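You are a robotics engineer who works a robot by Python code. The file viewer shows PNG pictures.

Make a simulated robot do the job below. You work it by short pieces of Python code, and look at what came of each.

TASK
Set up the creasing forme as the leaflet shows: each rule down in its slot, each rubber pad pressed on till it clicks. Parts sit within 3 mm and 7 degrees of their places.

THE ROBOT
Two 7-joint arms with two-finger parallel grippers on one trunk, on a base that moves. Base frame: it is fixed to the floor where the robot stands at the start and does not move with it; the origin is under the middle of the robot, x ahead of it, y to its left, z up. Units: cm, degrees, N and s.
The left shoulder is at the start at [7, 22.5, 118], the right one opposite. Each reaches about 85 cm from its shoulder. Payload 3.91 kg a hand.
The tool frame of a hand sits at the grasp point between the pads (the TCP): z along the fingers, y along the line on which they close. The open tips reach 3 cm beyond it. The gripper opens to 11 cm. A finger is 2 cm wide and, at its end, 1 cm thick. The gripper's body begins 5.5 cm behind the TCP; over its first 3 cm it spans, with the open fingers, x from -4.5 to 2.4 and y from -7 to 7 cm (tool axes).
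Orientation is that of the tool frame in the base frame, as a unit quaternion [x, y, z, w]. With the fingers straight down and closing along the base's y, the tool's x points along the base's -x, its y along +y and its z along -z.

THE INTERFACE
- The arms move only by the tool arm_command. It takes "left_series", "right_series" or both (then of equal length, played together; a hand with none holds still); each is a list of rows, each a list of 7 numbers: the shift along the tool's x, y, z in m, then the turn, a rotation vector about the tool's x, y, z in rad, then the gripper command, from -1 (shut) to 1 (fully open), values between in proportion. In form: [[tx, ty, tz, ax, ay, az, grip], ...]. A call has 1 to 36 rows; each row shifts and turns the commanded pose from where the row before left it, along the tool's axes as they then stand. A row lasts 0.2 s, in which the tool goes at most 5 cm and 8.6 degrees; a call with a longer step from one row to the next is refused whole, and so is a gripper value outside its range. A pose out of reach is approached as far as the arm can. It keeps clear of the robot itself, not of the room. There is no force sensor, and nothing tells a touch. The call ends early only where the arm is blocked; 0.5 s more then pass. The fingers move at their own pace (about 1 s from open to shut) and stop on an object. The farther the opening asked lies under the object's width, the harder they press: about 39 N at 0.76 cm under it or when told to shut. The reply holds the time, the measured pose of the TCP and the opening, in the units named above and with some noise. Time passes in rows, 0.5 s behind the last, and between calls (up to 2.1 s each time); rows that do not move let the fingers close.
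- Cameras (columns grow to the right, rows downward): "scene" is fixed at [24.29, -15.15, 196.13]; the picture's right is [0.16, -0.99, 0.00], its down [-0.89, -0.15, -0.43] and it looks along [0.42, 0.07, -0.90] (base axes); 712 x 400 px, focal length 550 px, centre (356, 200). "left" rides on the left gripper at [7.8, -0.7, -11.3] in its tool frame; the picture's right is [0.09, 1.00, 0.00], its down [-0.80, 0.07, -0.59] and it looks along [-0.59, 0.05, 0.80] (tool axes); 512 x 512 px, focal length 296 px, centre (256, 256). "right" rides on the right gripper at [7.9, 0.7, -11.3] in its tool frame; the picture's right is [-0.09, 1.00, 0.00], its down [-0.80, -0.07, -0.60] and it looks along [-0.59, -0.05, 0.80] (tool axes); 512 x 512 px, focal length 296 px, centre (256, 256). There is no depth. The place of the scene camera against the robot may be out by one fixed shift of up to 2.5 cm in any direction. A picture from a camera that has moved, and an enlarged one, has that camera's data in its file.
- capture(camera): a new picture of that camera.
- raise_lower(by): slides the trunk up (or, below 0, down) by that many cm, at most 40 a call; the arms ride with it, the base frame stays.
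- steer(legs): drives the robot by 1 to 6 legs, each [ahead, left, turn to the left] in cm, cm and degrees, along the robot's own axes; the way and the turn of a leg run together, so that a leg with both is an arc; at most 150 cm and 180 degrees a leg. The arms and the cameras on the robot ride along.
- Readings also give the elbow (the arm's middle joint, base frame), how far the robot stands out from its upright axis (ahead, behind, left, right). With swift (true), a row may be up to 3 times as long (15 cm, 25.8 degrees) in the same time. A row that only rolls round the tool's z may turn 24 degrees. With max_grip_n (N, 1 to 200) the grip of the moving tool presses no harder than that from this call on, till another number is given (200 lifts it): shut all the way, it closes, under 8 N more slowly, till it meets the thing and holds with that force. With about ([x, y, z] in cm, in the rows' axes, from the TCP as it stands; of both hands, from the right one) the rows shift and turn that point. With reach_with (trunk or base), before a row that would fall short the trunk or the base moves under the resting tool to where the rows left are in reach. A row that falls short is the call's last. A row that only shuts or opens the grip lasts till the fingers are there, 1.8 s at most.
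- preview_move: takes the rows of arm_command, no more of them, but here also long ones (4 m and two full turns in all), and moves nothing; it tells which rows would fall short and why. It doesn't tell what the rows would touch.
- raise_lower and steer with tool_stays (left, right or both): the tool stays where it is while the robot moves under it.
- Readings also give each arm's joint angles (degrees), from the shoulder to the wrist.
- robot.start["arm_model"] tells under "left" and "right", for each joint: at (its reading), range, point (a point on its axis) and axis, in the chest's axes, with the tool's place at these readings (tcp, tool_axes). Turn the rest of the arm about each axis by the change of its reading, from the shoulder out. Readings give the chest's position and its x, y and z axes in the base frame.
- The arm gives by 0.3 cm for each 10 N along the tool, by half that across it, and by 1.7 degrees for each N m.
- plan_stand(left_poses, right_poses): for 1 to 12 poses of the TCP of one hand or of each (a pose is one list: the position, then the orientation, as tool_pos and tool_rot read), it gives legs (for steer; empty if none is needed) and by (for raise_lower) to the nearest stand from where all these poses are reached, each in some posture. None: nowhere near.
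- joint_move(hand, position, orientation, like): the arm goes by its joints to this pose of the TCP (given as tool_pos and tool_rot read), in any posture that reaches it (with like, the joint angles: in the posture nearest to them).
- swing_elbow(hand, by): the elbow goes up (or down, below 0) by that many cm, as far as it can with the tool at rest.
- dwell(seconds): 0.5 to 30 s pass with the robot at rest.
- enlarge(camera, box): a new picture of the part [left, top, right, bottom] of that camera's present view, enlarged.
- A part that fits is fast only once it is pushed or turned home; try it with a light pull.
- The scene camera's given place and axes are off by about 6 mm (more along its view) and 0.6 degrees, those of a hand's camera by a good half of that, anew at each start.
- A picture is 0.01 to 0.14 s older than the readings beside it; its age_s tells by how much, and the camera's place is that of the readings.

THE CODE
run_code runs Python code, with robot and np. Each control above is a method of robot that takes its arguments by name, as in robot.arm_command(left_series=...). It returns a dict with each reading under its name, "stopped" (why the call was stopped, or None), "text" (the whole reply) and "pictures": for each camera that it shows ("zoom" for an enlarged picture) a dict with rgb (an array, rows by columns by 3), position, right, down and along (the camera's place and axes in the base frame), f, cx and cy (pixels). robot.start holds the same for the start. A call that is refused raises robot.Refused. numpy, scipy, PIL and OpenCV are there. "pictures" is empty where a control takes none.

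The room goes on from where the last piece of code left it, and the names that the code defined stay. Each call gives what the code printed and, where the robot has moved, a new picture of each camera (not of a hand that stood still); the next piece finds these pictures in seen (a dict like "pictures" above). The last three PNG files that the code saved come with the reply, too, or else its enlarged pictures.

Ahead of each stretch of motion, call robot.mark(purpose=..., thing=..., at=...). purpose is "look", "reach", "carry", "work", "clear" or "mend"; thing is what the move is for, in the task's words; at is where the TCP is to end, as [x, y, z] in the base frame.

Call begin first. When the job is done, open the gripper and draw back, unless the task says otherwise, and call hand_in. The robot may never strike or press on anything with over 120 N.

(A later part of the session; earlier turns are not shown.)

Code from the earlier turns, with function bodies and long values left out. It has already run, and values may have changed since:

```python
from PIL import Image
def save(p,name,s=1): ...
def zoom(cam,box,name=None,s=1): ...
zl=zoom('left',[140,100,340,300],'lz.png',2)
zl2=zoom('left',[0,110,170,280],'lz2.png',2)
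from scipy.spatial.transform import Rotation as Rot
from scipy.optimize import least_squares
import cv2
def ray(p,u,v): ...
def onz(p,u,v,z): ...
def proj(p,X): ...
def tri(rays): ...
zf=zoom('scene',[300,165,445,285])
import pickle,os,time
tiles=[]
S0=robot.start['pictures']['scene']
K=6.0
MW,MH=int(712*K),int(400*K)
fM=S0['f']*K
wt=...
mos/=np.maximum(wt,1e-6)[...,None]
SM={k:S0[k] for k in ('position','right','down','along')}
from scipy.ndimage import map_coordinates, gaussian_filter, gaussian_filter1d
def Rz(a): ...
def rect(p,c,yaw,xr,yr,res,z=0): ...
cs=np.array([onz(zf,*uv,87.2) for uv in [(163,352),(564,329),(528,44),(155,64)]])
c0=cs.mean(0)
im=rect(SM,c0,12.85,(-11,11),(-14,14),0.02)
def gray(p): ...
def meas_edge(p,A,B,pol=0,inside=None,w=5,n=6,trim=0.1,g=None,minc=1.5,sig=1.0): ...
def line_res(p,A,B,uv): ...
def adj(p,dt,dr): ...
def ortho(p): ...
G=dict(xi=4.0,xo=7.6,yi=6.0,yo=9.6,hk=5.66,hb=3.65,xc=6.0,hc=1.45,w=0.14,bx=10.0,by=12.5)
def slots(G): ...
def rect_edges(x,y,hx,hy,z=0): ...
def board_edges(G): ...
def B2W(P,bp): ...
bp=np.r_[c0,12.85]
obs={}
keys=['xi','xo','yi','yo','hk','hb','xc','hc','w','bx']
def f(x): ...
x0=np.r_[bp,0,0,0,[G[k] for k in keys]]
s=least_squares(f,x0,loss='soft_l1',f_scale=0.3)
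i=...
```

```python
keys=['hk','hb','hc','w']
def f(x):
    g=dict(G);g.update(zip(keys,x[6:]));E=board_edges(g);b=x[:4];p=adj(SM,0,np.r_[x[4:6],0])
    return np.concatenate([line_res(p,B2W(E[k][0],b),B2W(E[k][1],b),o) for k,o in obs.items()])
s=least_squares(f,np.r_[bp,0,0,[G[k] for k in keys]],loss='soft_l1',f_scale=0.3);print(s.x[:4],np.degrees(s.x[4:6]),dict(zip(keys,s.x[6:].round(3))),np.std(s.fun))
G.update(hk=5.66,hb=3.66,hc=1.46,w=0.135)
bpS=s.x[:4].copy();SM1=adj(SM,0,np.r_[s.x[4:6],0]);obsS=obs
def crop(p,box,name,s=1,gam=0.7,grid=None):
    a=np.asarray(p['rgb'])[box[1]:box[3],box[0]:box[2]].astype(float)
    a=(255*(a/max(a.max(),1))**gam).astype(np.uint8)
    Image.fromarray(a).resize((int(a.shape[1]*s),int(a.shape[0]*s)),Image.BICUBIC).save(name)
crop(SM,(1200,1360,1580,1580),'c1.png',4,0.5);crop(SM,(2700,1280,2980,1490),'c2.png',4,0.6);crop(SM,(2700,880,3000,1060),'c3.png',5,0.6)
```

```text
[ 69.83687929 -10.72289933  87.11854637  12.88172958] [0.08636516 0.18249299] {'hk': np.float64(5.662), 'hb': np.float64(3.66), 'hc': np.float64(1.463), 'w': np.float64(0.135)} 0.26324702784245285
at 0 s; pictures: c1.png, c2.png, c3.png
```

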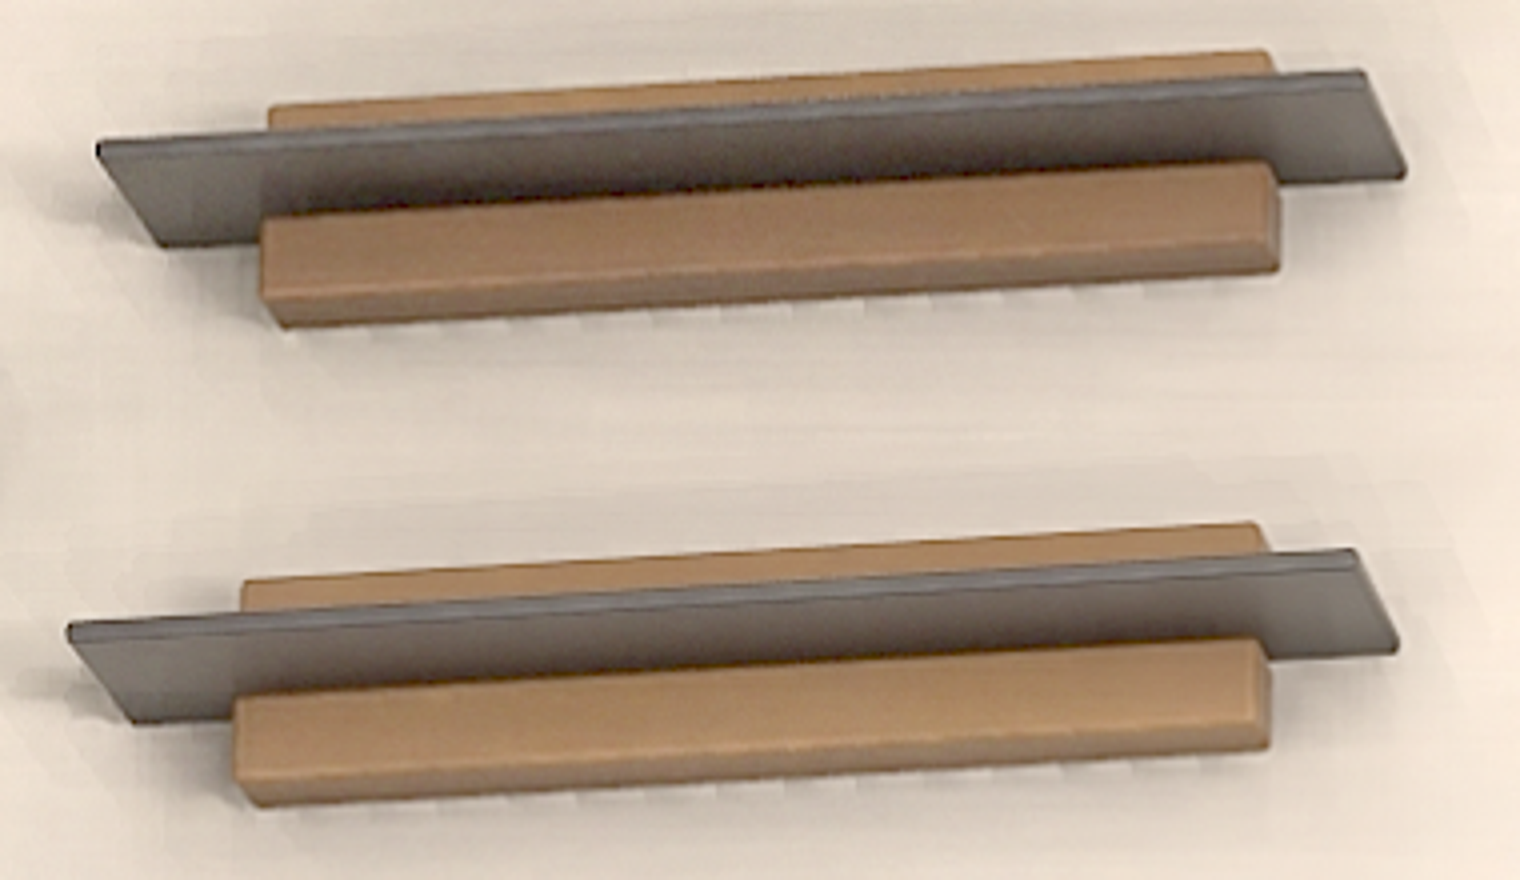

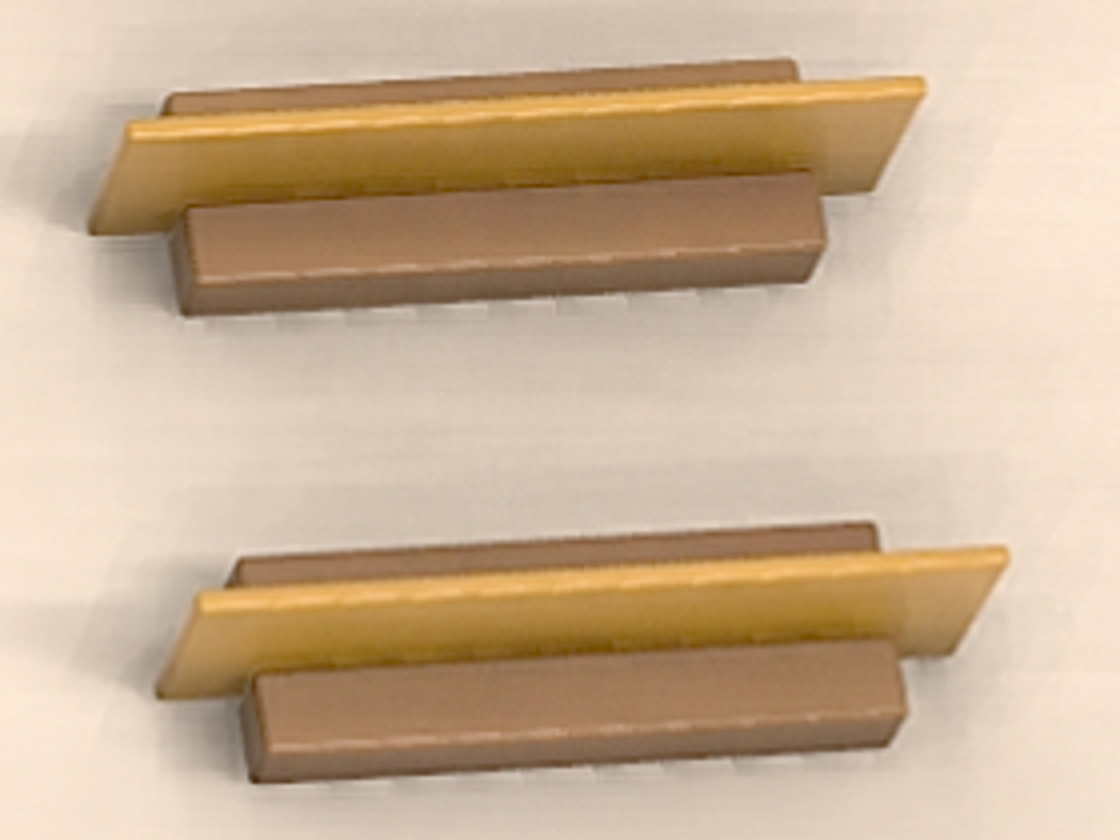

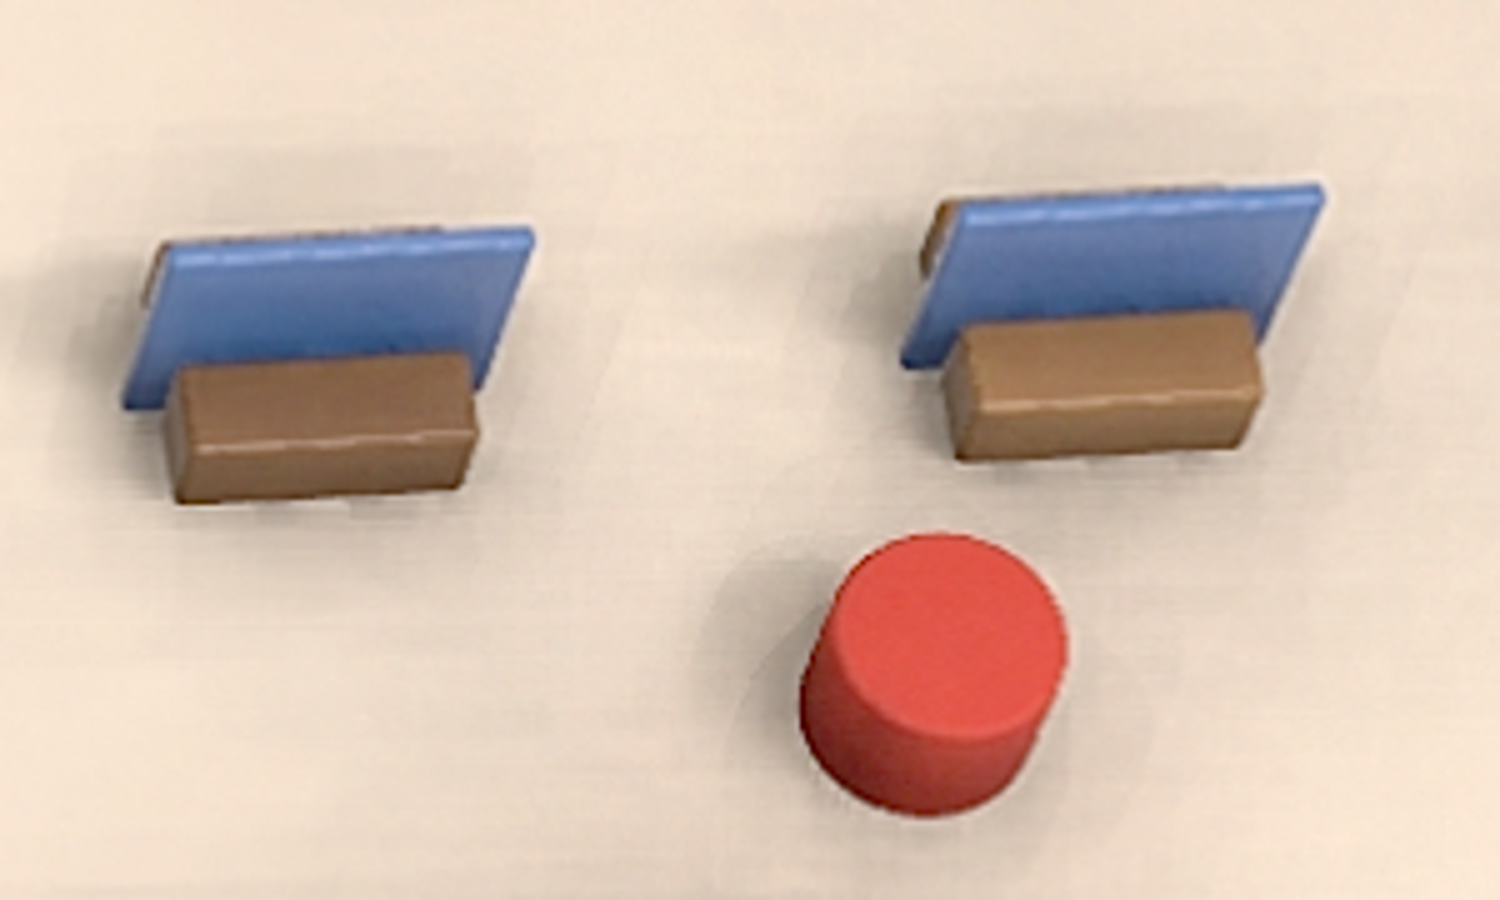

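```python
def toB(p,bp):
    R=Rz(bp[3]);q=dict(p);q['position']=R.T@(np.array(p['position'])-bp[:3])
    for k in ('right','down','along'): q[k]=R.T@np.array(p[k])
    return q
SB=toB(SM1,bpS);print(SB['position'])
def onx(p,u,v,x):
    o,d=ray(p,u,v); return o+d*(x-o[0])/d[0]
# board thickness from front face lower edge
m=meas_edge(SB,[-10,2,-1.2],[-10,9,-1.2],0,None,w=4,n=5)
print([onx(SB,*a[0],-10).round(2) for a in m])
# cleat etc; rule corners
def cp(box,s,u,v): return box[0]+u/s,box[1]+v/s
for name,box,s_,bl,br,tl,tr in [('k0',(1200,1360),4,(133,724),(1399,652),(68,638),(1355,565)),('k1',(1200,1360),4,(163,248),(1406,179),(97,157),(1365,87)),
  ('b0',(2700,1280),4,(158,699),(952,656),(202,607),(1009,562)),('b1',(2700,1280),4,(90,235),(874,192),(133,138),(926,93)),
  ('c0',(2700,880),5,(123,409),(485,388),(172,262),(536,244)),('c1',(2700,880),5,(902,369),(1266,347),(963,222),(1326,200))]:
    a=onz(SB,*cp(box,s_,*bl),-1.2);b=onz(SB,*cp(box,s_,*br),-1.2)
    c=onx(SB,*cp(box,s_,*tl),a[0]);d=onx(SB,*cp(box,s_,*tr),b[0])
    print(name,a.round(2),b.round(2),c.round(2),d.round(2),round(a[1]-b[1],3),round(c[1]-d[1],3))
# holder cheek
for uv_b,uv_t in [((252,783),(266,754)),((888,746),(906,713))]:
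    a=onz(SB,*cp((2700,1280),4,*uv_b),-1.2);print(a.round(2),onx(SB,*cp((2700,1280),4,*uv_t),a[0]).round(2))
Image.fromarray(rect(SB,np.zeros(3),0,(-14,20),(-48,48),0.05,z=1.1)).save('rect.png')
```

```text
[-45.38754527   5.83850731 109.01145363]
[array([-10.  ,   3.25,  -1.45]), array([-10.  ,   4.38,  -1.46]), array([-10.  ,   5.5 ,  -1.45]), array([-10.  ,   6.62,  -1.46]), array([-10.  ,   7.74,  -1.46])]
k0 [-5.16 35.51 -1.2 ] [-5.16 24.39 -1.2 ] [-5.16 35.51  1.05] [-5.16 24.4   1.05] 11.123 11.108
k1 [-0.66 35.49 -1.2 ] [-0.67 24.39 -1.2 ] [-0.66 35.53  1.01] [-0.67 24.4   1.01] 11.1 11.13
b0 [ -5.15 -17.88  -1.2 ] [ -5.17 -25.    -1.2 ] [ -5.15 -17.89   1.07] [ -5.17 -24.99   1.11] 7.118 7.101
b1 [ -0.67 -17.88  -1.2 ] [ -0.68 -25.02  -1.2 ] [ -0.67 -17.91   1.03] [ -0.68 -25.     1.07] 7.143 7.095
c0 [ 14.82 -20.06  -1.2 ] [ 14.83 -22.85  -1.2 ] [ 14.82 -20.07   1.06] [ 14.83 -22.84   1.01] 2.785 2.764
c1 [ 14.8  -26.05  -1.2 ] [ 14.82 -28.86  -1.2 ] [ 14.8  -26.06   1.05] [ 14.82 -28.81   1.05] 2.808 2.755
[ -5.99 -18.6   -1.2 ] [ -5.99 -18.6   -0.47]
[ -5.98 -24.29  -1.2 ] [ -5.98 -24.27  -0.37]
at 0 s; pictures: rect.png
```

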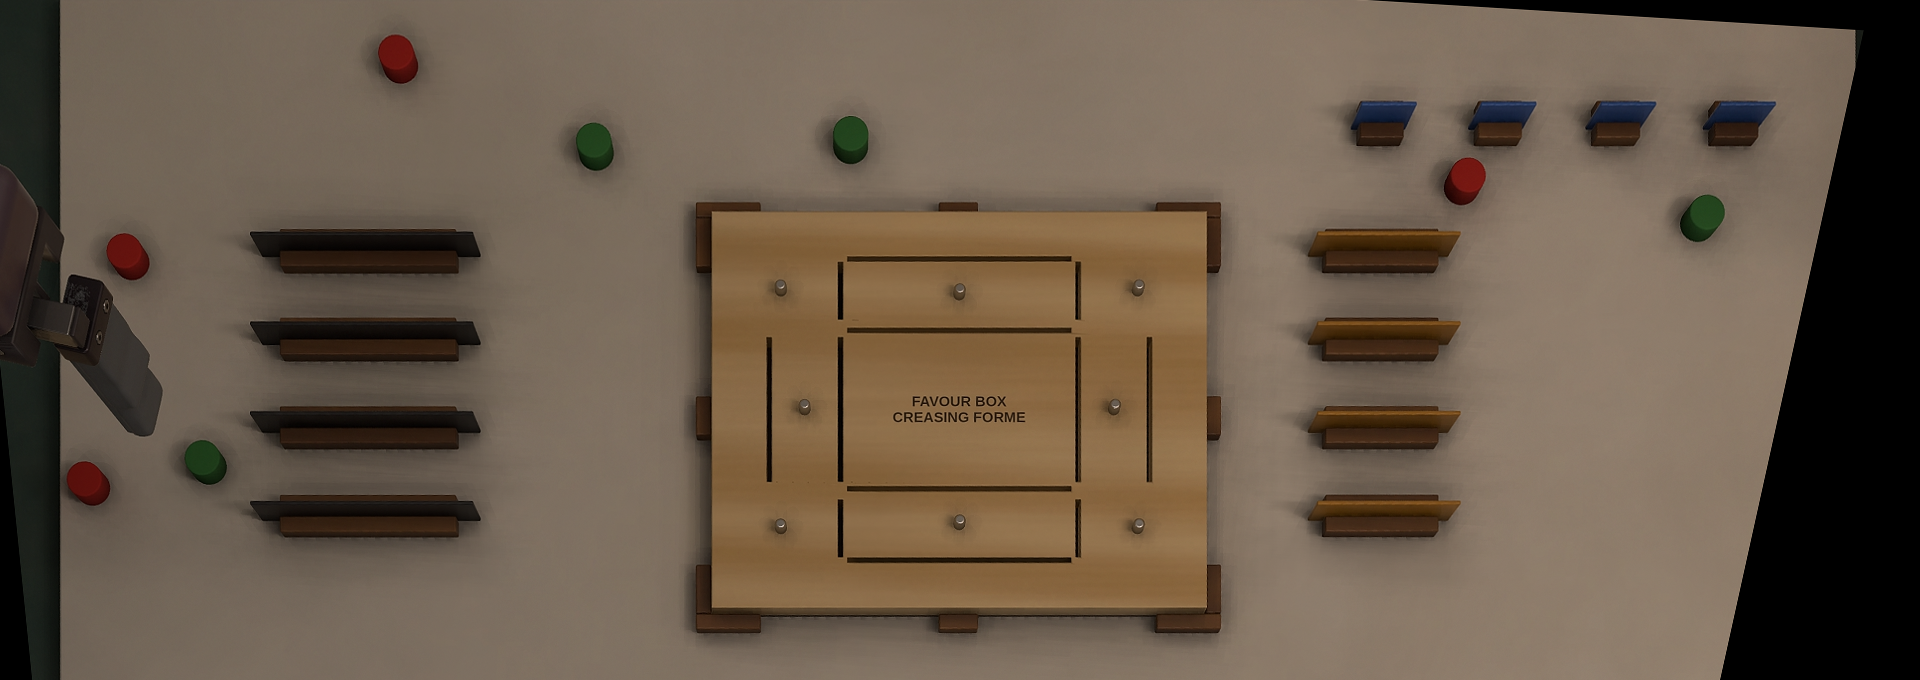

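```python
def chroma(p,col):
    a=np.asarray(p['rgb']).astype(np.float32);s=a.sum(-1)+20
    return {'r':a[...,0],'g':a[...,1],'b':a[...,2]}[col]/s*300
def cyl_sil(p,c,r,h,n=40,ax=np.array([0,0,1.])):
    """silhouette segments of cylinder with base centre c"""
    c=np.asarray(c,float);e1=np.cross(ax,[0,1,0]) if abs(ax[1])<.9 else np.cross(ax,[1,0,0]);e1=e1/np.linalg.norm(e1);e2=np.cross(ax,e1)
    th=np.linspace(0,2*np.pi,180,endpoint=False);C=r*(np.outer(np.cos(th),e1)+np.outer(np.sin(th),e2))
    P=np.r_[c+C,c+C+ax*h];uv=proj(p,P)
    from scipy.spatial import ConvexHull
    return uv[ConvexHull(uv).vertices]
def poly_dist(poly,pts):
    d=np.roll(poly,-1,0)-poly;n=np.c_[d[:,1],-d[:,0]];n/=np.linalg.norm(n,axis=1)[:,None]
    if ((poly.mean(0)-poly)*n).sum(1).mean()>0:n=-n
    return ((pts[:,None,:]-poly[None])*n[None]).sum(-1).max(1)
def blob_contour(p,uv,col,R):
    u0,v0=max(int(uv[0]-R),0),max(int(uv[1]-R),0)
    a=np.asarray(p['rgb'])[v0:int(uv[1]+R),u0:int(uv[0]+R)].astype(np.float32)
    # off-colour channel drops inside the pad: use darkness in blue, gated by chroma
    s=a.sum(-1)+10;ch=a[...,0 if col=='r' else 1]/s
    m=(gaussian_filter(ch,0.8)>(0.5 if col=='r' else 0.40)).astype(np.uint8)
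    n,lab,st,ce=cv2.connectedComponentsWithStats(m);i=1+np.argmax(st[1:,4]);m=(lab==i).astype(np.uint8)
    cn=max(cv2.findContours(m,cv2.RETR_EXTERNAL,cv2.CHAIN_APPROX_NONE)[0],key=len)[:,0,:].astype(float)
    g=gaussian_filter(a[...,1] if col=='r' else a[...,0],0.5);out=[]
    cs=gaussian_filter1d(cn,3,axis=0,mode='wrap');t=np.roll(cs,-1,0)-np.roll(cs,1,0);nn=np.c_[t[:,1],-t[:,0]];nn/=np.linalg.norm(nn,axis=1)[:,None]+1e-9
    if ((cs-cs.mean(0))*nn).sum()<0: nn=-nn
    s=np.arange(-6,6.01,.2)
    for q,n_ in zip(cs,nn):
        pr=map_coordinates(g,[q[1]+n_[1]*s,q[0]+n_[0]*s],order=1,mode='nearest');d=gaussian_filter1d(pr,4,order=1);i=np.argmax(d[10:-10])+10
        out.append(q+n_*s[i]+0.5+[u0,v0])
    return np.array(out)
def r2b(u,v,z=0.0):
    P=np.array([20-v*0.05,48-u*0.05,1.1]);o=SB['position'];return o+(P-o)*(z-o[2])/(1.1-o[2])
pads0={'r0':(85,480),'r1':(124,251),'r2':(395,52),'r3':(1469,175),'g0':(202,458),'g1':(593,140),'g2':(850,134),'g3':(1707,213)}
ZM=-1.45;PADS={};padobs={}
for k,uv in pads0.items():
    c=r2b(*uv);cn=blob_contour(SB,proj(SB,c),k[0],50);padobs[k]=cn
    s=least_squares(lambda x:poly_dist(cyl_sil(SB,[x[0],x[1],ZM],x[2],x[3]),cn),[c[0],c[1],0.9,1.3],loss='soft_l1',f_scale=0.3)
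    PADS[k]=s.x[:2].copy();print(k,s.x.round(3),np.std(s.fun).round(2))
RULES={**{'k%d'%i:(x,30.,5.6) for i,x in enumerate([-5,-.5,4,8.5])},**{'b%d'%i:(x,-21.5,3.6) for i,x in enumerate([-5,-.5,4,8.5])},**{'c%d'%i:(15.,y,1.4) for i,y in enumerate([-21.5,-27.5,-33.5,-39.5])}}
def box_pts(x,y,hl,t,z0,H): return np.array([[x+a*t/2,y+b*hl,z0+c*H] for a in(-1,1) for b in(-1,1) for c in(0,1)])
from scipy.spatial import ConvexHull
def rule_edges(p,x,y,hl,t,z0,H,hh):
    E=[];cx,cy=p['position'][:2];sx=np.sign(cx-x)
    for sy in(-1,1):
        ye=y+sy*hl;vis=(cy-ye)*sy>0
        xe=x-sx*t/2 if vis else x+sx*t/2
        E.append((np.array([xe,ye,z0+(0.1 if not vis else 0.9)]),np.array([xe,ye,z0+H-.1]),np.array([0,-sy,0.])))
        if hl-hh>0.5:
            E.append((np.array([x+sx*t/2,y+sy*(hh+.3),z0]),np.array([x+sx*t/2,ye,z0]),np.array([0,0,1.])))
        E.append((np.array([x-sx*t/2,y+sy*(hh+.4 if hl-hh>0.5 else 0.9),z0+H]),np.array([x-sx*t/2,ye,z0+H]),np.array([0,0,-1.])))
    return E
gb=np.asarray(SB['rgb'])[...,2].astype(np.float32);gr=np.asarray(SB['rgb'])[...,0].astype(np.float32)
ruleobs={}
for k,(x,y,hl) in RULES.items():
    hh=hl*0.8;ms=[]
    for A,B,ins in rule_edges(SB,x,y,hl,0.2,ZM,2.25,hh):
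        m=meas_edge(SB,A,B,-1,ins,w=3,n=3,trim=0.1,g=gr if k[0]=='c' else gb,sig=0.7);ms.append(np.array([a[0] for a in m]))
    ruleobs[k]=ms
    def f(q): return np.concatenate([line_res(SB,e[0],e[1],m) for e,m in zip(rule_edges(SB,q[0],q[1],q[2],0.2,ZM,q[3],hh),ms) if len(m)])
    s=least_squares(f,[x,y,hl,2.25],loss='soft_l1',f_scale=.3);print(k,s.x.round(3),np.std(s.fun).round(2),len(s.fun))
```

```text
r0 [-3.415 44.28   0.898  1.205] 0.14
r1 [ 8.126 42.265  0.897  1.214] 0.12
r2 [18.182 28.51   0.895  1.22 ] 0.11
r3 [ 11.967 -25.771   0.897   1.204] 0.12
g0 [-2.339 38.313  0.9    1.202] 0.19
g1 [13.728 18.5    0.896  1.212] 0.11
g2 [14.066  5.484  0.896  1.209] 0.11
g3 [ 10.085 -37.867   0.896   1.215] 0.11
k0 [-4.998 30.01   5.561  2.219] 0.07 18
k1 [-0.492 30.014  5.565  2.209] 0.05 18
k2 [ 4.009 30.015  5.565  2.22 ] 0.05 18
k3 [ 8.508 30.013  5.567  2.223] 0.07 18
Traceback (most recent call last):
  File "code12", line 60, in <module>
    s=least_squares(f,[x,y,hl,2.25],loss='soft_l1',f_scale=.3);print(k,s.x.round(3),np.std(s.fun).round(2),len(s.fun))
ValueError: could not broadcast input array from shape (12,) into shape (18,)
at 0 s; pictures: none, as the robot has not moved
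```

```python
def rule_edges(p,x,y,hl,t,z0,H,long):
    E=[];cx,cy=p['position'][:2];sx=np.sign(cx-x)
    for sy in(-1,1):
        ye=y+sy*hl;vis=(cy-ye)*sy>0
        xe=x-sx*t/2 if vis else x+sx*t/2
        E.append((np.array([xe,ye,z0+(0.1 if (not vis and long) else 0.9)]),np.array([xe,ye,z0+H-.1]),np.array([0,-sy,0.])))
        if long:
            E.append((np.array([x+sx*t/2,ye-sy*0.35,z0]),np.array([x+sx*t/2,ye,z0]),np.array([0,0,1.])))
        if long or not vis: E.append((np.array([x-sx*t/2,ye-sy*0.4,z0+H]),np.array([x-sx*t/2,ye,z0+H]),np.array([0,0,-1.])))
    return E
for k,(x,y,hl) in RULES.items():
    ms=[];lg=k[0]!='c'
    for A,B,ins in rule_edges(SB,x,y,hl,0.2,ZM,2.2,lg):
        m=meas_edge(SB,A,B,-1,ins,w=3,n=3,trim=0.1,g=gr if k[0]=='c' else gb,sig=0.7);ms.append(np.array([a[0] for a in m]))
    ruleobs[k]=ms
    def f(q): return np.concatenate([line_res(SB,e[0],e[1],m) for e,m in zip(rule_edges(SB,q[0],q[1],q[2],0.2,ZM,q[3],lg),ms) if len(m)]+[[(q[3]-2.2)*(0.01 if lg else 100)]])
    s=least_squares(f,[x,y,hl,2.2],loss='soft_l1',f_scale=.3);print(k,s.x.round(3),np.std(s.fun).round(2),len(s.fun))
# left camera pose in forme frame from points
pts=[]
for k,uv in [('r0',(847,285)),('g0',(630,354)),('r1',(796,663)),('r2',(427,947)),('g1',(116,882))]: pts.append((zl,np.array(uv)/2,np.r_[PADS[k],ZM+1.2]))
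for P,uv in [((-4.9,35.57,ZM+2.2),(514,289)),((-4.9,24.44,ZM+2.2),(96,345)),((8.6,35.57,ZM+2.2),(584,721)),((8.6,24.44,ZM+2.2),(236,762))]: pts.append((zl,np.array(uv)/2,np.array(P)))
for P,uv in [((-10,12.5,0),(355,178)),((-3.66,9.6,0),(378,471)),((3.66,6,0),(391,746)),((7.6,-5.66,0),(74,914)),((-7.6,5.66,0),(122,330))]: pts.append((zl2,np.array(uv)/2,np.array(P)))
def f(x): return np.concatenate([(proj(adj(p,0,np.r_[x[4:6],0]),B2W(P,x[:4]))-uv) for p,uv,P in pts])
s=least_squares(f,np.r_[bpS,0,0]);print(s.x[:4],np.degrees(s.x[4:]),s.fun.round(1))
bp=s.x[:4].copy()
```

```text
k0 [-4.997 30.011  5.562  2.223] 0.06 19
k1 [-0.487 30.016  5.565  2.195] 0.06 19
k2 [ 4.008 30.015  5.565  2.216] 0.08 19
k3 [ 8.51  30.014  5.567  2.217] 0.07 19
b0 [ -4.989 -21.516   3.55    2.253] 0.4 19
b1 [ -0.486 -21.518   3.552   2.243] 0.38 19
b2 [  4.01  -21.511   3.556   2.244] 0.1 19
b3 [  8.521 -21.515   3.559   2.232] 0.06 19
c0 [ 15.04  -21.472   1.408   2.2  ] 0.91 10
c1 [ 15.039 -27.458   1.423   2.2  ] 0.03 8
c2 [ 15.041 -33.551   1.334   2.2  ] 0.05 10
c3 [ 15.04  -39.558   1.332   2.2  ] 0.03 10
[71.14016557 -9.06496544 87.86106863 12.69726842] [ 0.54971508 -0.21517863] [ 0.3  0.4 -0.2  0.6 -0.2  0.1 -0.6  0.6 -0.7  1.  -0.2 -0.7  0.6  0.3
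  0.5 -1.1  0.4 -0.9 -1.3  0.3  0.1 -0.5  1.2  0.2 -0.4 -0.3  0.5  0.2]
at 0 s; pictures: none, as the robot has not moved
```

```python
bp[3]=12.85
SB0=toB(adj(ortho(dict(S0)),0,Rot.from_rotvec([np.radians(0.086),np.radians(0.182),0]).as_rotvec()),bpS)
for n,uv,z in [('mat front',(350,297),ZM),('table front',(350,302),ZM-0.6),('table fr L',(131,313),ZM-.6),('table fr R',(617,283),ZM-.6),('floor L',(225,362),-87.9),('floor R',(517,347),-87.9),('leaflet base',(480,127),ZM-.5),('rack post',(605,225),ZM)]:
    print(n,onz(SB0,*uv,z).round(1))
AM=robot.start['arm_model']
def fk(h,q):
    m=AM[h];T=np.eye(4);pts=[]
    for i in range(7):
        a=np.array(m['axis'][i]);a=a/np.linalg.norm(a);p=np.array(m['point'][i]);R=Rot.from_rotvec(a*np.radians(q[i]-m['at'][i])).as_matrix()
        pts.append(T[:3,:3]@p+T[:3,3])
        Ti=np.eye(4);Ti[:3,:3]=R;Ti[:3,3]=p-R@p;T=T@Ti
    return T[:3,:3]@np.array(m['tcp'])+T[:3,3],T[:3,:3]@np.array(m['tool_axes']).T,np.array(pts)
def Rdown(yaw):  # yaw 0: tool x = -X, y=+Y
    return Rz(yaw)@np.diag([-1.,1,-1])
def ik(h,P,R,q0,wm=0.02):
    rg=np.array(AM[h]['range']);mid=rg.mean(1);hw=(rg[:,1]-rg[:,0])/2
    def f(q):
        p,r,_=fk(h,q);return np.r_[p-P,Rot.from_matrix(r@R.T).as_rotvec()*30,wm*((q-mid)/hw)**3*3]
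    s=least_squares(f,np.clip(q0,rg[:,0]+.01,rg[:,1]-.01),bounds=(rg[:,0],rg[:,1]),max_nfev=60)
    return s.x,np.linalg.norm(s.fun[:6])
def pose(Pb,yaw): return list(B2W(Pb,bp))+list(Rot.from_matrix(Rdown(yaw+bp[3])).as_quat())
for yl in (90,-90):
  for yr in (90,-90):
    L=[pose([x,y,3.3],yl) for x,y in [(-5,30),(8.5,30),(-7.6,0),(7.6,0),(18.2,28.5),(-3.4,44.3),(14,5.5),(6,9)]]
    R_=[pose([x,y,3.3],yr) for x,y in [(-5,-21.5),(15,-21.5),(15,-39.5)]]+[pose([x,y,3.3],0) for x,y in [(0,9.6),(6,6),(-6,6),(-6,-6),(6,-9)]]
    r=robot.plan_stand(left_poses=L,right_poses=R_);print(yl,yr,r['text'])
```

```text
mat front [-15.6   5.5  -1.5]
table front [-16.5   5.6  -2. ]
table fr L [-16.   50.2  -2. ]
table fr R [-15.8 -50.2  -2. ]
floor L [-12.6  49.9 -87.9]
floor R [-13.7 -52.4 -87.9]
leaflet base [ 23.8 -27.6  -2. ]
rack post [ -3.  -50.6  -1.5]
90 90 legs: [[30.0, -22.5, 0.0], [0.0, 0.0, 15.0]]
by: 20.0
90 -90 legs: [[30.0, -22.5, 0.0], [0.0, 0.0, 15.0]]
by: 20.0
-90 90 legs: [[22.5, -15.0, 0.0], [0.0, 0.0, 15.0]]
by: 0.0
-90 -90 legs: [[22.5, -15.0, 0.0], [0.0, 0.0, 15.0]]
by: 0.0
at 0 s; pictures: scene
```

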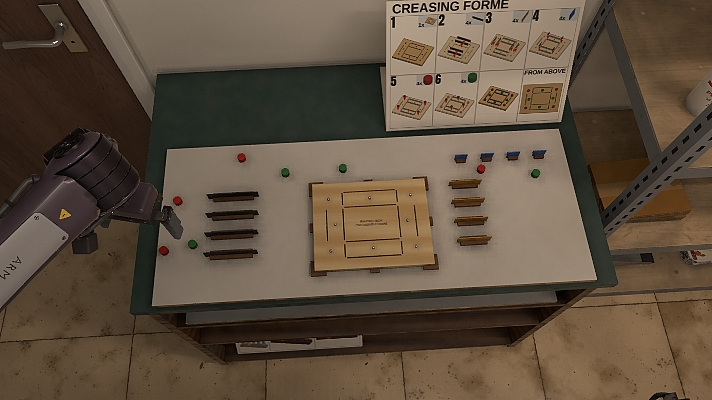

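```python
z1=zoom('scene',[480,0,712,300]);crop(z1,(0,0,712,400),'rack.png',2,0.6)
z2=zoom('scene',[400,220,712,400]);crop(z2,(0,0,712,400),'rack2.png',2,0.6)
z3=zoom('right',[0,60,300,360]);crop(z3,(0,0,512,512),'rack3.png',2,0.7)
print(z1['f'],z1['cx'],z1['cy'],z2['f'],z2['cx'],z2['cy'])
```

```text
732.7 237.3 266.7 1221.1 -79.1 -44.4
at 0 s; pictures: rack.png, rack2.png, rack3.png
```

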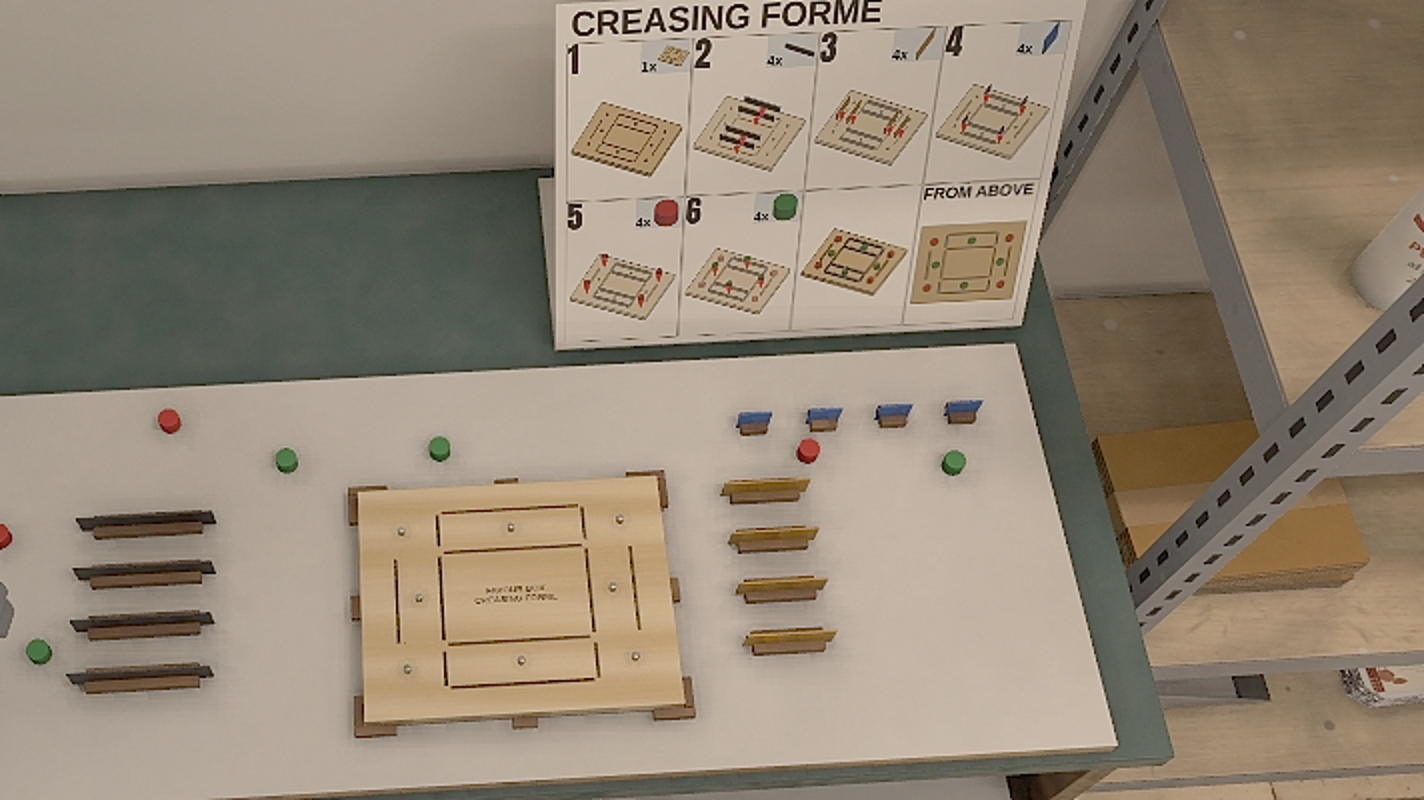

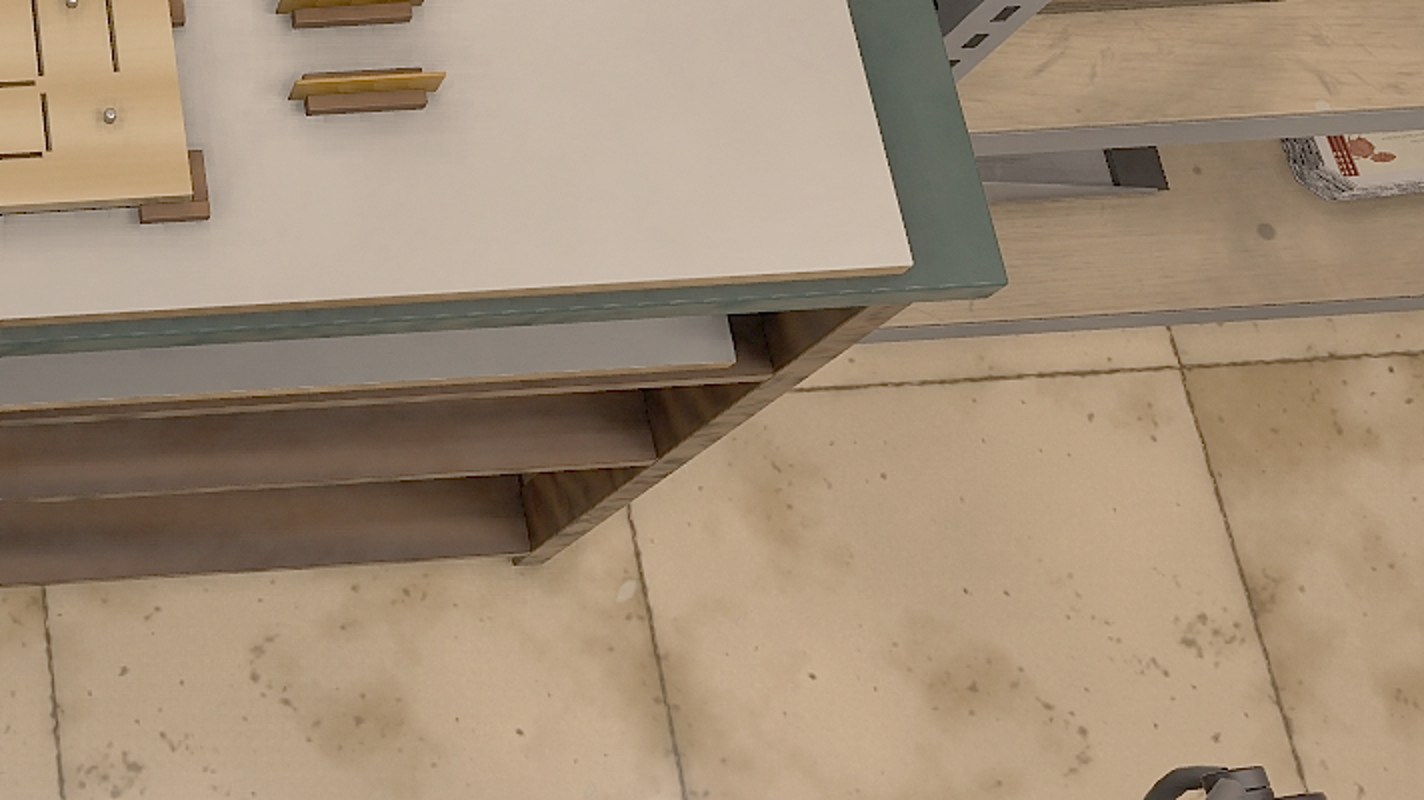

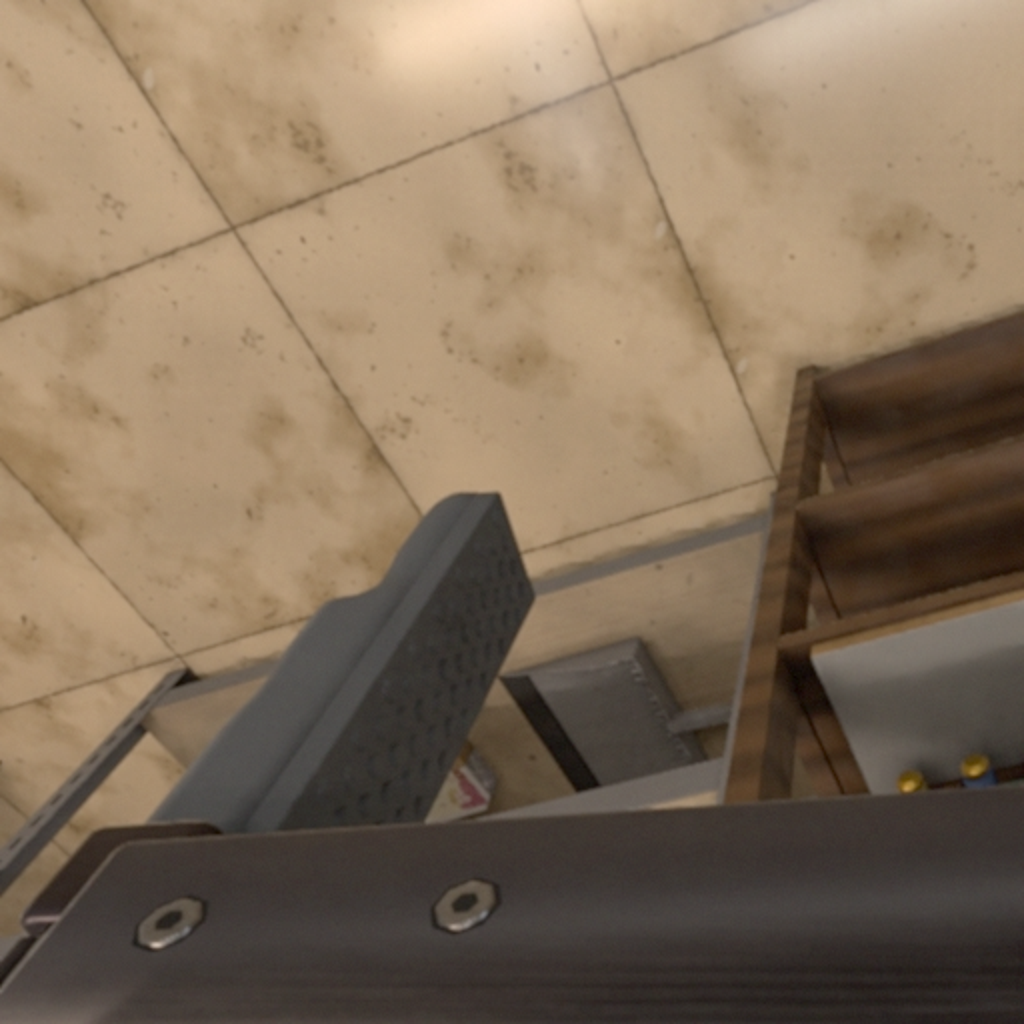

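```python
def SBz(z): return toB(adj(ortho(dict(z)),0,np.radians([0.086,0.182,0])),bpS)
for zz in (-83,-78): print('shelf front',onz(SBz(z2),550,164,zz).round(1))
for x in (0,5,10): print(x,[onx(SBz(z1),u/2,v/2,x).round(1) for u,v in [(1145,628),(1424,385),(1130,575),(1424,272)]])
def to_chest(Pb,yaw,D,y0,dz,hd=0):
    P=Rz(-hd)@(np.array(Pb,float)-[-D,y0,0]);P[2]=Pb[2]+bp[2]-(117.96+dz);return P,Rdown(yaw-hd)
def track(h,q,P0,yaw0,P1,yaw1,n=8):
    for t in np.linspace(0,1,n+1)[1:]:
        q,e=ik(h,P0+(P1-P0)*t,Rdown(yaw0+(yaw1-yaw0)*t),q)
    return q,e
def sim(h,seq,D,y0,dz):
    q=np.array(AM[h]['at']);P=np.array(AM[h]['tcp']);yaw=0;rg=np.array(AM[h]['range'])
    for Pb,yw in seq:
        P1,_=to_chest(Pb,yw,D,y0,dz);q,e=track(h,q,P,yaw,P1,yw,5);P,yaw=P1,yw
        el=fk(h,q)[2][3]
        print(h,Pb,yw,q.round(0),'err %.2f'%e,'marg %.0f'%np.min(np.minimum(q-rg[:,0],rg[:,1]-q)),'elbowB',(el+[-D,y0,117.96+dz-bp[2]]).round(0))
D,y0,dz=44,0,0
for yl in (-90,90):
    sim('left',[((-5,30,3.3),yl),((-7.6,0,3.3),yl),((8.5,30,3.3),yl),((7.6,0,3.3),yl),((18.2,28.5,3),yl),((-3.4,44.3,3),yl),((14,5.5,3),yl),((6,9,3),0),((-6,-9,3),0)],D,y0,dz)
for yr in (-90,90):
    sim('right',[((-5,-21.5,3.3),yr),((0,9.6,3.3),0),((8.5,-21.5,3.3),yr),((0,-9.6,3.3),0),((15,-39.5,3.3),yr),((6,6,3.3),0),((15,-21.5,3.3),yr),((-6,6,3.3),0)],D,y0,dz)
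```

```text
shelf front [  1.4 -97.8 -83. ]
shelf front [  0.2 -95.1 -78. ]
0 [array([  0. , -58.2, -16.5]), array([ -0. , -58.6,  26.7]), array([  0. , -51.4,  -3.3]), array([  0. , -50.7,  39.9])]
5 [array([  5. , -65.3, -30.3]), array([  5. , -65.6,  17.6]), array([  5. , -57.8, -15.7]), array([  5. , -56.9,  32.3])]
10 [array([ 10. , -72.3, -44.1]), array([ 10. , -72.7,   8.6]), array([ 10. , -64.1, -28.1]), array([ 10. , -63.1,  24.7])]
left (-5, 30, 3.3) -90 [ 118.   67. -124.  120.  -78.    5.   51.] err 0.00 marg 6 elbowB [-25.  50.  35.]
left (-7.6, 0, 3.3) -90 [ 115.   10. -116.  113.  -61.   15.  101.] err 0.00 marg 23 elbowB [-10.  26.  42.]
left (8.5, 30, 3.3) -90 [ 113.   45. -126.   88.  -71.   17.   41.] err 0.00 marg 13 elbowB [-16.  43.  38.]
left (7.6, 0, 3.3) -90 [ 110.    3. -121.   78.  -64.   25.   76.] err 0.00 marg 20 elbowB [-9. 22. 39.]
left (18.2, 28.5, 3) -90 [ 104.   24. -129.   55.  -70.   29.   31.] err 0.00 marg 14 elbowB [-10.  34.  36.]
left (-3.4, 44.3, 3) -90 [ 118.   80. -123.  102.  -84.    3.   21.] err 0.00 marg 0 elbowB [-31.  52.  32.]
left (14, 5.5, 3) -90 [ 106.    4. -125.   64.  -66.   29.   61.] err 0.00 marg 18 elbowB [-8. 23. 38.]
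left (6, 9, 3) 0 [ 108.   21. -117.   91.  -69.   17.  159.] err 0.00 marg 13 elbowB [-10.  32.  38.]
left (-6, -9, 3) 0 [ 93.  -2. -96.  84. -84.   6. 172.] err 3.43 marg 0 elbowB [-8. 19. 31.]
left (-5, 30, 3.3) 90 [-19.  41.  22. 121. -84. -40. 172.] err 16.94 marg 0 elbowB [-43.  43.   8.]
left (-7.6, 0, 3.3) 90 [   3.   -2.  -37.  119.    0. -115.  127.] err 5.72 marg 0 elbowB [-34.  20.   0.]
left (8.5, 30, 3.3) 90 [  23.    4.    8.   96.    0. -115.   81.] err 3.83 marg 0 elbowB [-24.  25.   3.]
left (7.6, 0, 3.3) 90 [  29.  -14.  -23.   86.    0. -115.  117.] err 2.31 marg 0 elbowB [-22.  15.   6.]
left (18.2, 28.5, 3) 90 [  43.    6.   -1.   69.   12. -113.   75.] err 0.00 marg 2 elbowB [-15.  26.  10.]
left (-3.4, 44.3, 3) 90 [   8.    5.   32.  112.    0. -115.   57.] err 5.16 marg 0 elbowB [-31.  27.   1.]
left (14, 5.5, 3) 90 [  38.  -12.  -14.   75.    0. -115.  108.] err 0.17 marg 0 elbowB [-18.  16.   8.]
left (6, 9, 3) 0 [  20.   -6.  -16.   99.    0. -115.   17.] err 3.96 marg 0 elbowB [-25.  19.   3.]
left (-6, -9, 3) 0 [  14.  -14.  -44.  101.    0. -115.   45.] err 4.23 marg 0 elbowB [-29.  14.   3.]
right (-5, -21.5, 3.3) -90 [  -7.    0.   -2.  130.    0. -115.   92.] err 5.82 marg 0 elbowB [-39. -22.   0.]
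right (0, 9.6, 3.3) 0 [  23.  -19.  -37.   89.    0. -115.   41.] err 2.78 marg 0 elbowB [-25. -12.   5.]
right (8.5, -21.5, 3.3) -90 [  22.   -0.   -1.   98.    0. -115.   91.] err 4.00 marg 0 elbowB [-24. -22.   3.]
right (0, -9.6, 3.3) 0 [   8.   -3.  -19.  114.    0. -115.   19.] err 5.45 marg 0 elbowB [-31. -20.   1.]
right (15, -39.5, 3.3) -90 [  40.   13.   11.   72.    6. -115.   67.] err 0.00 marg 0 elbowB [-17. -30.   9.]
right (6, 6, 3.3) 0 [  31.  -19.  -28.   81.    0. -115.   33.] err 1.57 marg 0 elbowB [-21. -12.   7.]
right (15, -21.5, 3.3) -90 [  36.   -1.   -1.   80.    0. -115.   91.] err 1.30 marg 0 elbowB [-18. -22.   7.]
right (-6, 6, 3.3) 0 [  11.  -10.  -41.  107.    0. -115.   42.] err 4.95 marg 0 elbowB [-30. -16.   2.]
right (-5, -21.5, 3.3) 90 [-48. 137.  38. 125. -57.  13.  72.] err 0.00 marg 10 elbowB [-19. -42.  44.]
right (0, 9.6, 3.3) 0 [-66. 147.  66. 117. -53.  12. 172.] err 16.51 marg 0 elbowB [-13. -37.  40.]
right (8.5, -21.5, 3.3) 90 [-64. 147.  50.  91. -64.  21.  55.] err 0.00 marg 0 elbowB [-13. -37.  40.]
right (0, -9.6, 3.3) 0 [-66. 147.  61. 112. -65.  13. 168.] err 2.69 marg 0 elbowB [-13. -37.  40.]
right (15, -39.5, 3.3) 90 [-65. 147.  29.  64. -55.  38.  32.] err 0.00 marg 0 elbowB [-13. -38.  40.]
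right (6, 6, 3.3) 0 [-66. 147.  65. 112. -54.  12. 171.] err 15.24 marg 0 elbowB [-13. -37.  40.]
right (15, -21.5, 3.3) 90 [-66. 147.  50.  83. -62.  22.  50.] err 3.60 marg 0 elbowB [-13. -37.  40.]
right (-6, 6, 3.3) 0 [-66. 147.  66. 121. -56.  12. 172.] err 13.39 marg 0 elbowB [-13. -37.  40.]
at 0 s; pictures: none, as the robot has not moved
```

```python
def sim(h,seq,D,y0,dz,q):
    rg=np.array(AM[h]['range']);P,yaw=None,None
    for Pb,yw in seq:
        P1,_=to_chest(Pb,yw,D,y0,dz)
        if P is None: P,yaw=P1,yw
        q,e=track(h,q,P,yaw,P1,yw,4);P,yaw=P1,yw
        el=fk(h,q)[2][3]
        print(h,Pb,yw,q.round(0),'err %.2f'%e,'marg %.0f'%np.min(np.minimum(q-rg[:,0],rg[:,1]-q)),'elbowB',(el+[-D,y0,117.96+dz-bp[2]]).round(0))
for D,y0,dz in [(45,0,0),(45,0,7)]:
    print(D,y0,dz)
    sim('left',[((-5,30,3.3),-90),((-7.6,0,3.3),-90),((-7.6,0,10),-90),((8.5,30,3.3),-90),((7.6,0,3.3),-90),((18.2,28.5,3),-90),((-3.4,44.3,3),-90),((14,5.5,3),-90),((6,9,3),-90),((-6,-9,3),-90),((0,7.8,3),-180)],D,y0,dz,np.array([118,67,-124,120,-78,5,51.]))
    sim('right',[((-5,-21.5,3.3),90),((-5,-21.5,10),90),((0,9.6,3.3),180),((8.5,-21.5,3.3),90),((0,-9.6,3.3),180),((15,-39.5,3.3),270),((6,6,3.3),180),((15,-21.5,3.3),90),((-6,6,3.3),180),((-6,-6,3.3),180)],D,y0,dz,np.array([118,60,124,120,-78,-5,-51.]))
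print(np.round(AM['right']['axis'],2))
```

```text
45 0 0
left (-5, 30, 3.3) -90 [ 118.   65. -124.  118.  -77.    6.   50.] err 0.00 marg 7 elbowB [-25.  49.  36.]
left (-7.6, 0, 3.3) -90 [ 115.   10. -116.  111.  -61.   16.  100.] err 0.00 marg 23 elbowB [-11.  26.  42.]
left (-7.6, 0, 10) -90 [ 126.   11. -114.  113.  -61.   26.  101.] err 0.00 marg 23 elbowB [-14.  27.  47.]
left (8.5, 30, 3.3) -90 [ 112.   43. -126.   85.  -71.   18.   40.] err 0.00 marg 13 elbowB [-17.  42.  38.]
left (7.6, 0, 3.3) -90 [ 109.    2. -122.   75.  -65.   26.   74.] err 0.00 marg 19 elbowB [-10.  22.  39.]
left (18.2, 28.5, 3) -90 [ 103.   22. -130.   50.  -71.   32.   29.] err 0.00 marg 13 elbowB [-10.  32.  35.]
left (-3.4, 44.3, 3) -90 [ 113.   78. -118.  100.  -84.    4.   20.] err 0.00 marg 0 elbowB [-31.  52.  32.]
left (14, 5.5, 3) -90 [ 105.    2. -126.   60.  -67.   31.   59.] err 0.00 marg 17 elbowB [-9. 22. 37.]
left (6, 9, 3) -90 [ 111.   18. -122.   89.  -65.   21.   70.] err 0.00 marg 19 elbowB [-11.  30.  40.]
left (-6, -9, 3) -90 [ 112.   -6. -114.   93.  -63.   21.  100.] err 0.00 marg 17 elbowB [-11.  18.  41.]
left (0, 7.8, 3) -180 [ 114.   21. -121.  104.  -64.   17.   -9.] err 0.00 marg 20 elbowB [-12.  32.  41.]
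right (-5, -21.5, 3.3) 90 [134. -23. 147. 119.  49.  21.  99.] err 5.78 marg 0 elbowB [-17. -12.  49.]
right (-5, -21.5, 10) 90 [146. -23. 147. 121.  51.  31. 100.] err 5.74 marg 0 elbowB [-21. -12.  53.]
right (0, 9.6, 3.3) 180 [ 82. -23. 147.   2.  84.  53. 107.] err 12.17 marg 0 elbowB [-11. -12.  25.]
right (8.5, -21.5, 3.3) 90 [123. -23. 147.  89.  50.  31. 119.] err 1.40 marg 0 elbowB [-14. -12.  44.]
right (0, -9.6, 3.3) 180 [119. -23. 147.  83.  67.  34.  42.] err 12.14 marg 0 elbowB [-13. -12.  43.]
right (15, -39.5, 3.3) 270 [106.   0. 129.  57.  64.  35. -59.] err 0.00 marg 18 elbowB [ -9. -24.  37.]
right (6, 6, 3.3) 180 [ 84. -23. 147.   2.  84.  57. 107.] err 6.64 marg 0 elbowB [-11. -12.  26.]
right (15, -21.5, 3.3) 90 [114. -20. 143.  71.  55.  36. 129.] err 0.00 marg 3 elbowB [-12. -13.  41.]
right (-6, 6, 3.3) 180 [ 78. -23. 147.   2.  84.  55. 107.] err 17.11 marg 0 elbowB [-11. -12.  23.]
right (-6, -6, 3.3) 180 [124. -23. 147. 100.  68.  27.  30.] err 17.06 marg 0 elbowB [-14. -12.  45.]
45 0 7
left (-5, 30, 3.3) -90 [  99.   65. -116.  114.  -72.   -3.   47.] err 0.00 marg 12 elbowB [-24.  49.  38.]
left (-7.6, 0, 3.3) -90 [ 103.    9. -118.  106.  -62.    5.   96.] err 0.00 marg 22 elbowB [-9. 25. 43.]
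left (-7.6, 0, 10) -90 [ 115.   10. -116.  111.  -61.   15.   99.] err 0.00 marg 23 elbowB [-11.  26.  49.]
left (8.5, 30, 3.3) -90 [  99.   44. -119.   81.  -68.   10.   37.] err 0.00 marg 16 elbowB [-16.  42.  40.]
left (7.6, 0, 3.3) -90 [  98.    2. -119.   70.  -65.   17.   70.] err 0.00 marg 19 elbowB [-9. 22. 40.]
left (18.2, 28.5, 3) -90 [  92.   21. -123.   43.  -69.   25.   26.] err 0.00 marg 15 elbowB [-10.  32.  37.]
left (-3.4, 44.3, 3) -90 [  91.   78. -106.   96.  -75.   -1.   19.] err 0.00 marg 9 elbowB [-30.  51.  37.]
left (14, 5.5, 3) -90 [  94.    2. -121.   53.  -67.   22.   55.] err 0.00 marg 17 elbowB [-8. 22. 39.]
left (6, 9, 3) -90 [  99.   18. -119.   85.  -64.   11.   67.] err 0.00 marg 20 elbowB [-10.  30.  41.]
left (-6, -9, 3) -90 [  99.   -7. -115.   88.  -65.   10.   95.] err 0.00 marg 16 elbowB [-9. 17. 41.]
left (0, 7.8, 3) -180 [ 101.   21. -119.   99.  -63.    7.  -13.] err 0.00 marg 21 elbowB [-10.  32.  42.]
right (-5, -21.5, 3.3) 90 [121. -23. 147. 114.  48.  11. 100.] err 5.57 marg 0 elbowB [-13. -12.  50.]
right (-5, -21.5, 10) 90 [133. -23. 147. 119.  49.  20.  99.] err 5.77 marg 0 elbowB [-17. -12.  55.]
right (0, 9.6, 3.3) 180 [ 77. -23. 147.   2.  84.  55. 107.] err 10.40 marg 0 elbowB [-11. -12.  29.]
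right (8.5, -21.5, 3.3) 90 [113. -23. 147.  85.  46.  25. 119.] err 1.07 marg 0 elbowB [-12. -12.  47.]
right (0, -9.6, 3.3) 180 [109. -23. 147.  79.  60.  28.  40.] err 11.77 marg 0 elbowB [-11. -12.  45.]
right (15, -39.5, 3.3) 270 [ 95.   1. 125.  50.  65.  26. -55.] err 0.00 marg 19 elbowB [ -8. -24.  39.]
right (6, 6, 3.3) 180 [ 79. -23. 144.   2.  82.  55. 105.] err 5.59 marg 0 elbowB [-11. -12.  30.]
right (15, -21.5, 3.3) 90 [104. -20. 140.  66.  53.  29. 130.] err 0.00 marg 3 elbowB [-10. -13.  43.]
right (-6, 6, 3.3) 180 [ 73. -23. 147.   2.  84.  58. 107.] err 14.54 marg 0 elbowB [-12. -12.  27.]
right (-6, -6, 3.3) 180 [ 72. -20. 147.   2.  84.  65. 105.] err 17.56 marg 0 elbowB [-12. -13.  27.]
[[ 0.   -1.    0.  ]
 [-0.99 -0.   -0.17]
 [-0.13 -0.59  0.79]
 [ 0.26  0.75  0.61]
 [ 0.2  -0.66  0.73]
 [ 0.96  0.29  0.  ]
 [ 0.01 -0.   -1.  ]]
at 0 s; pictures: none, as the robot has not moved
```

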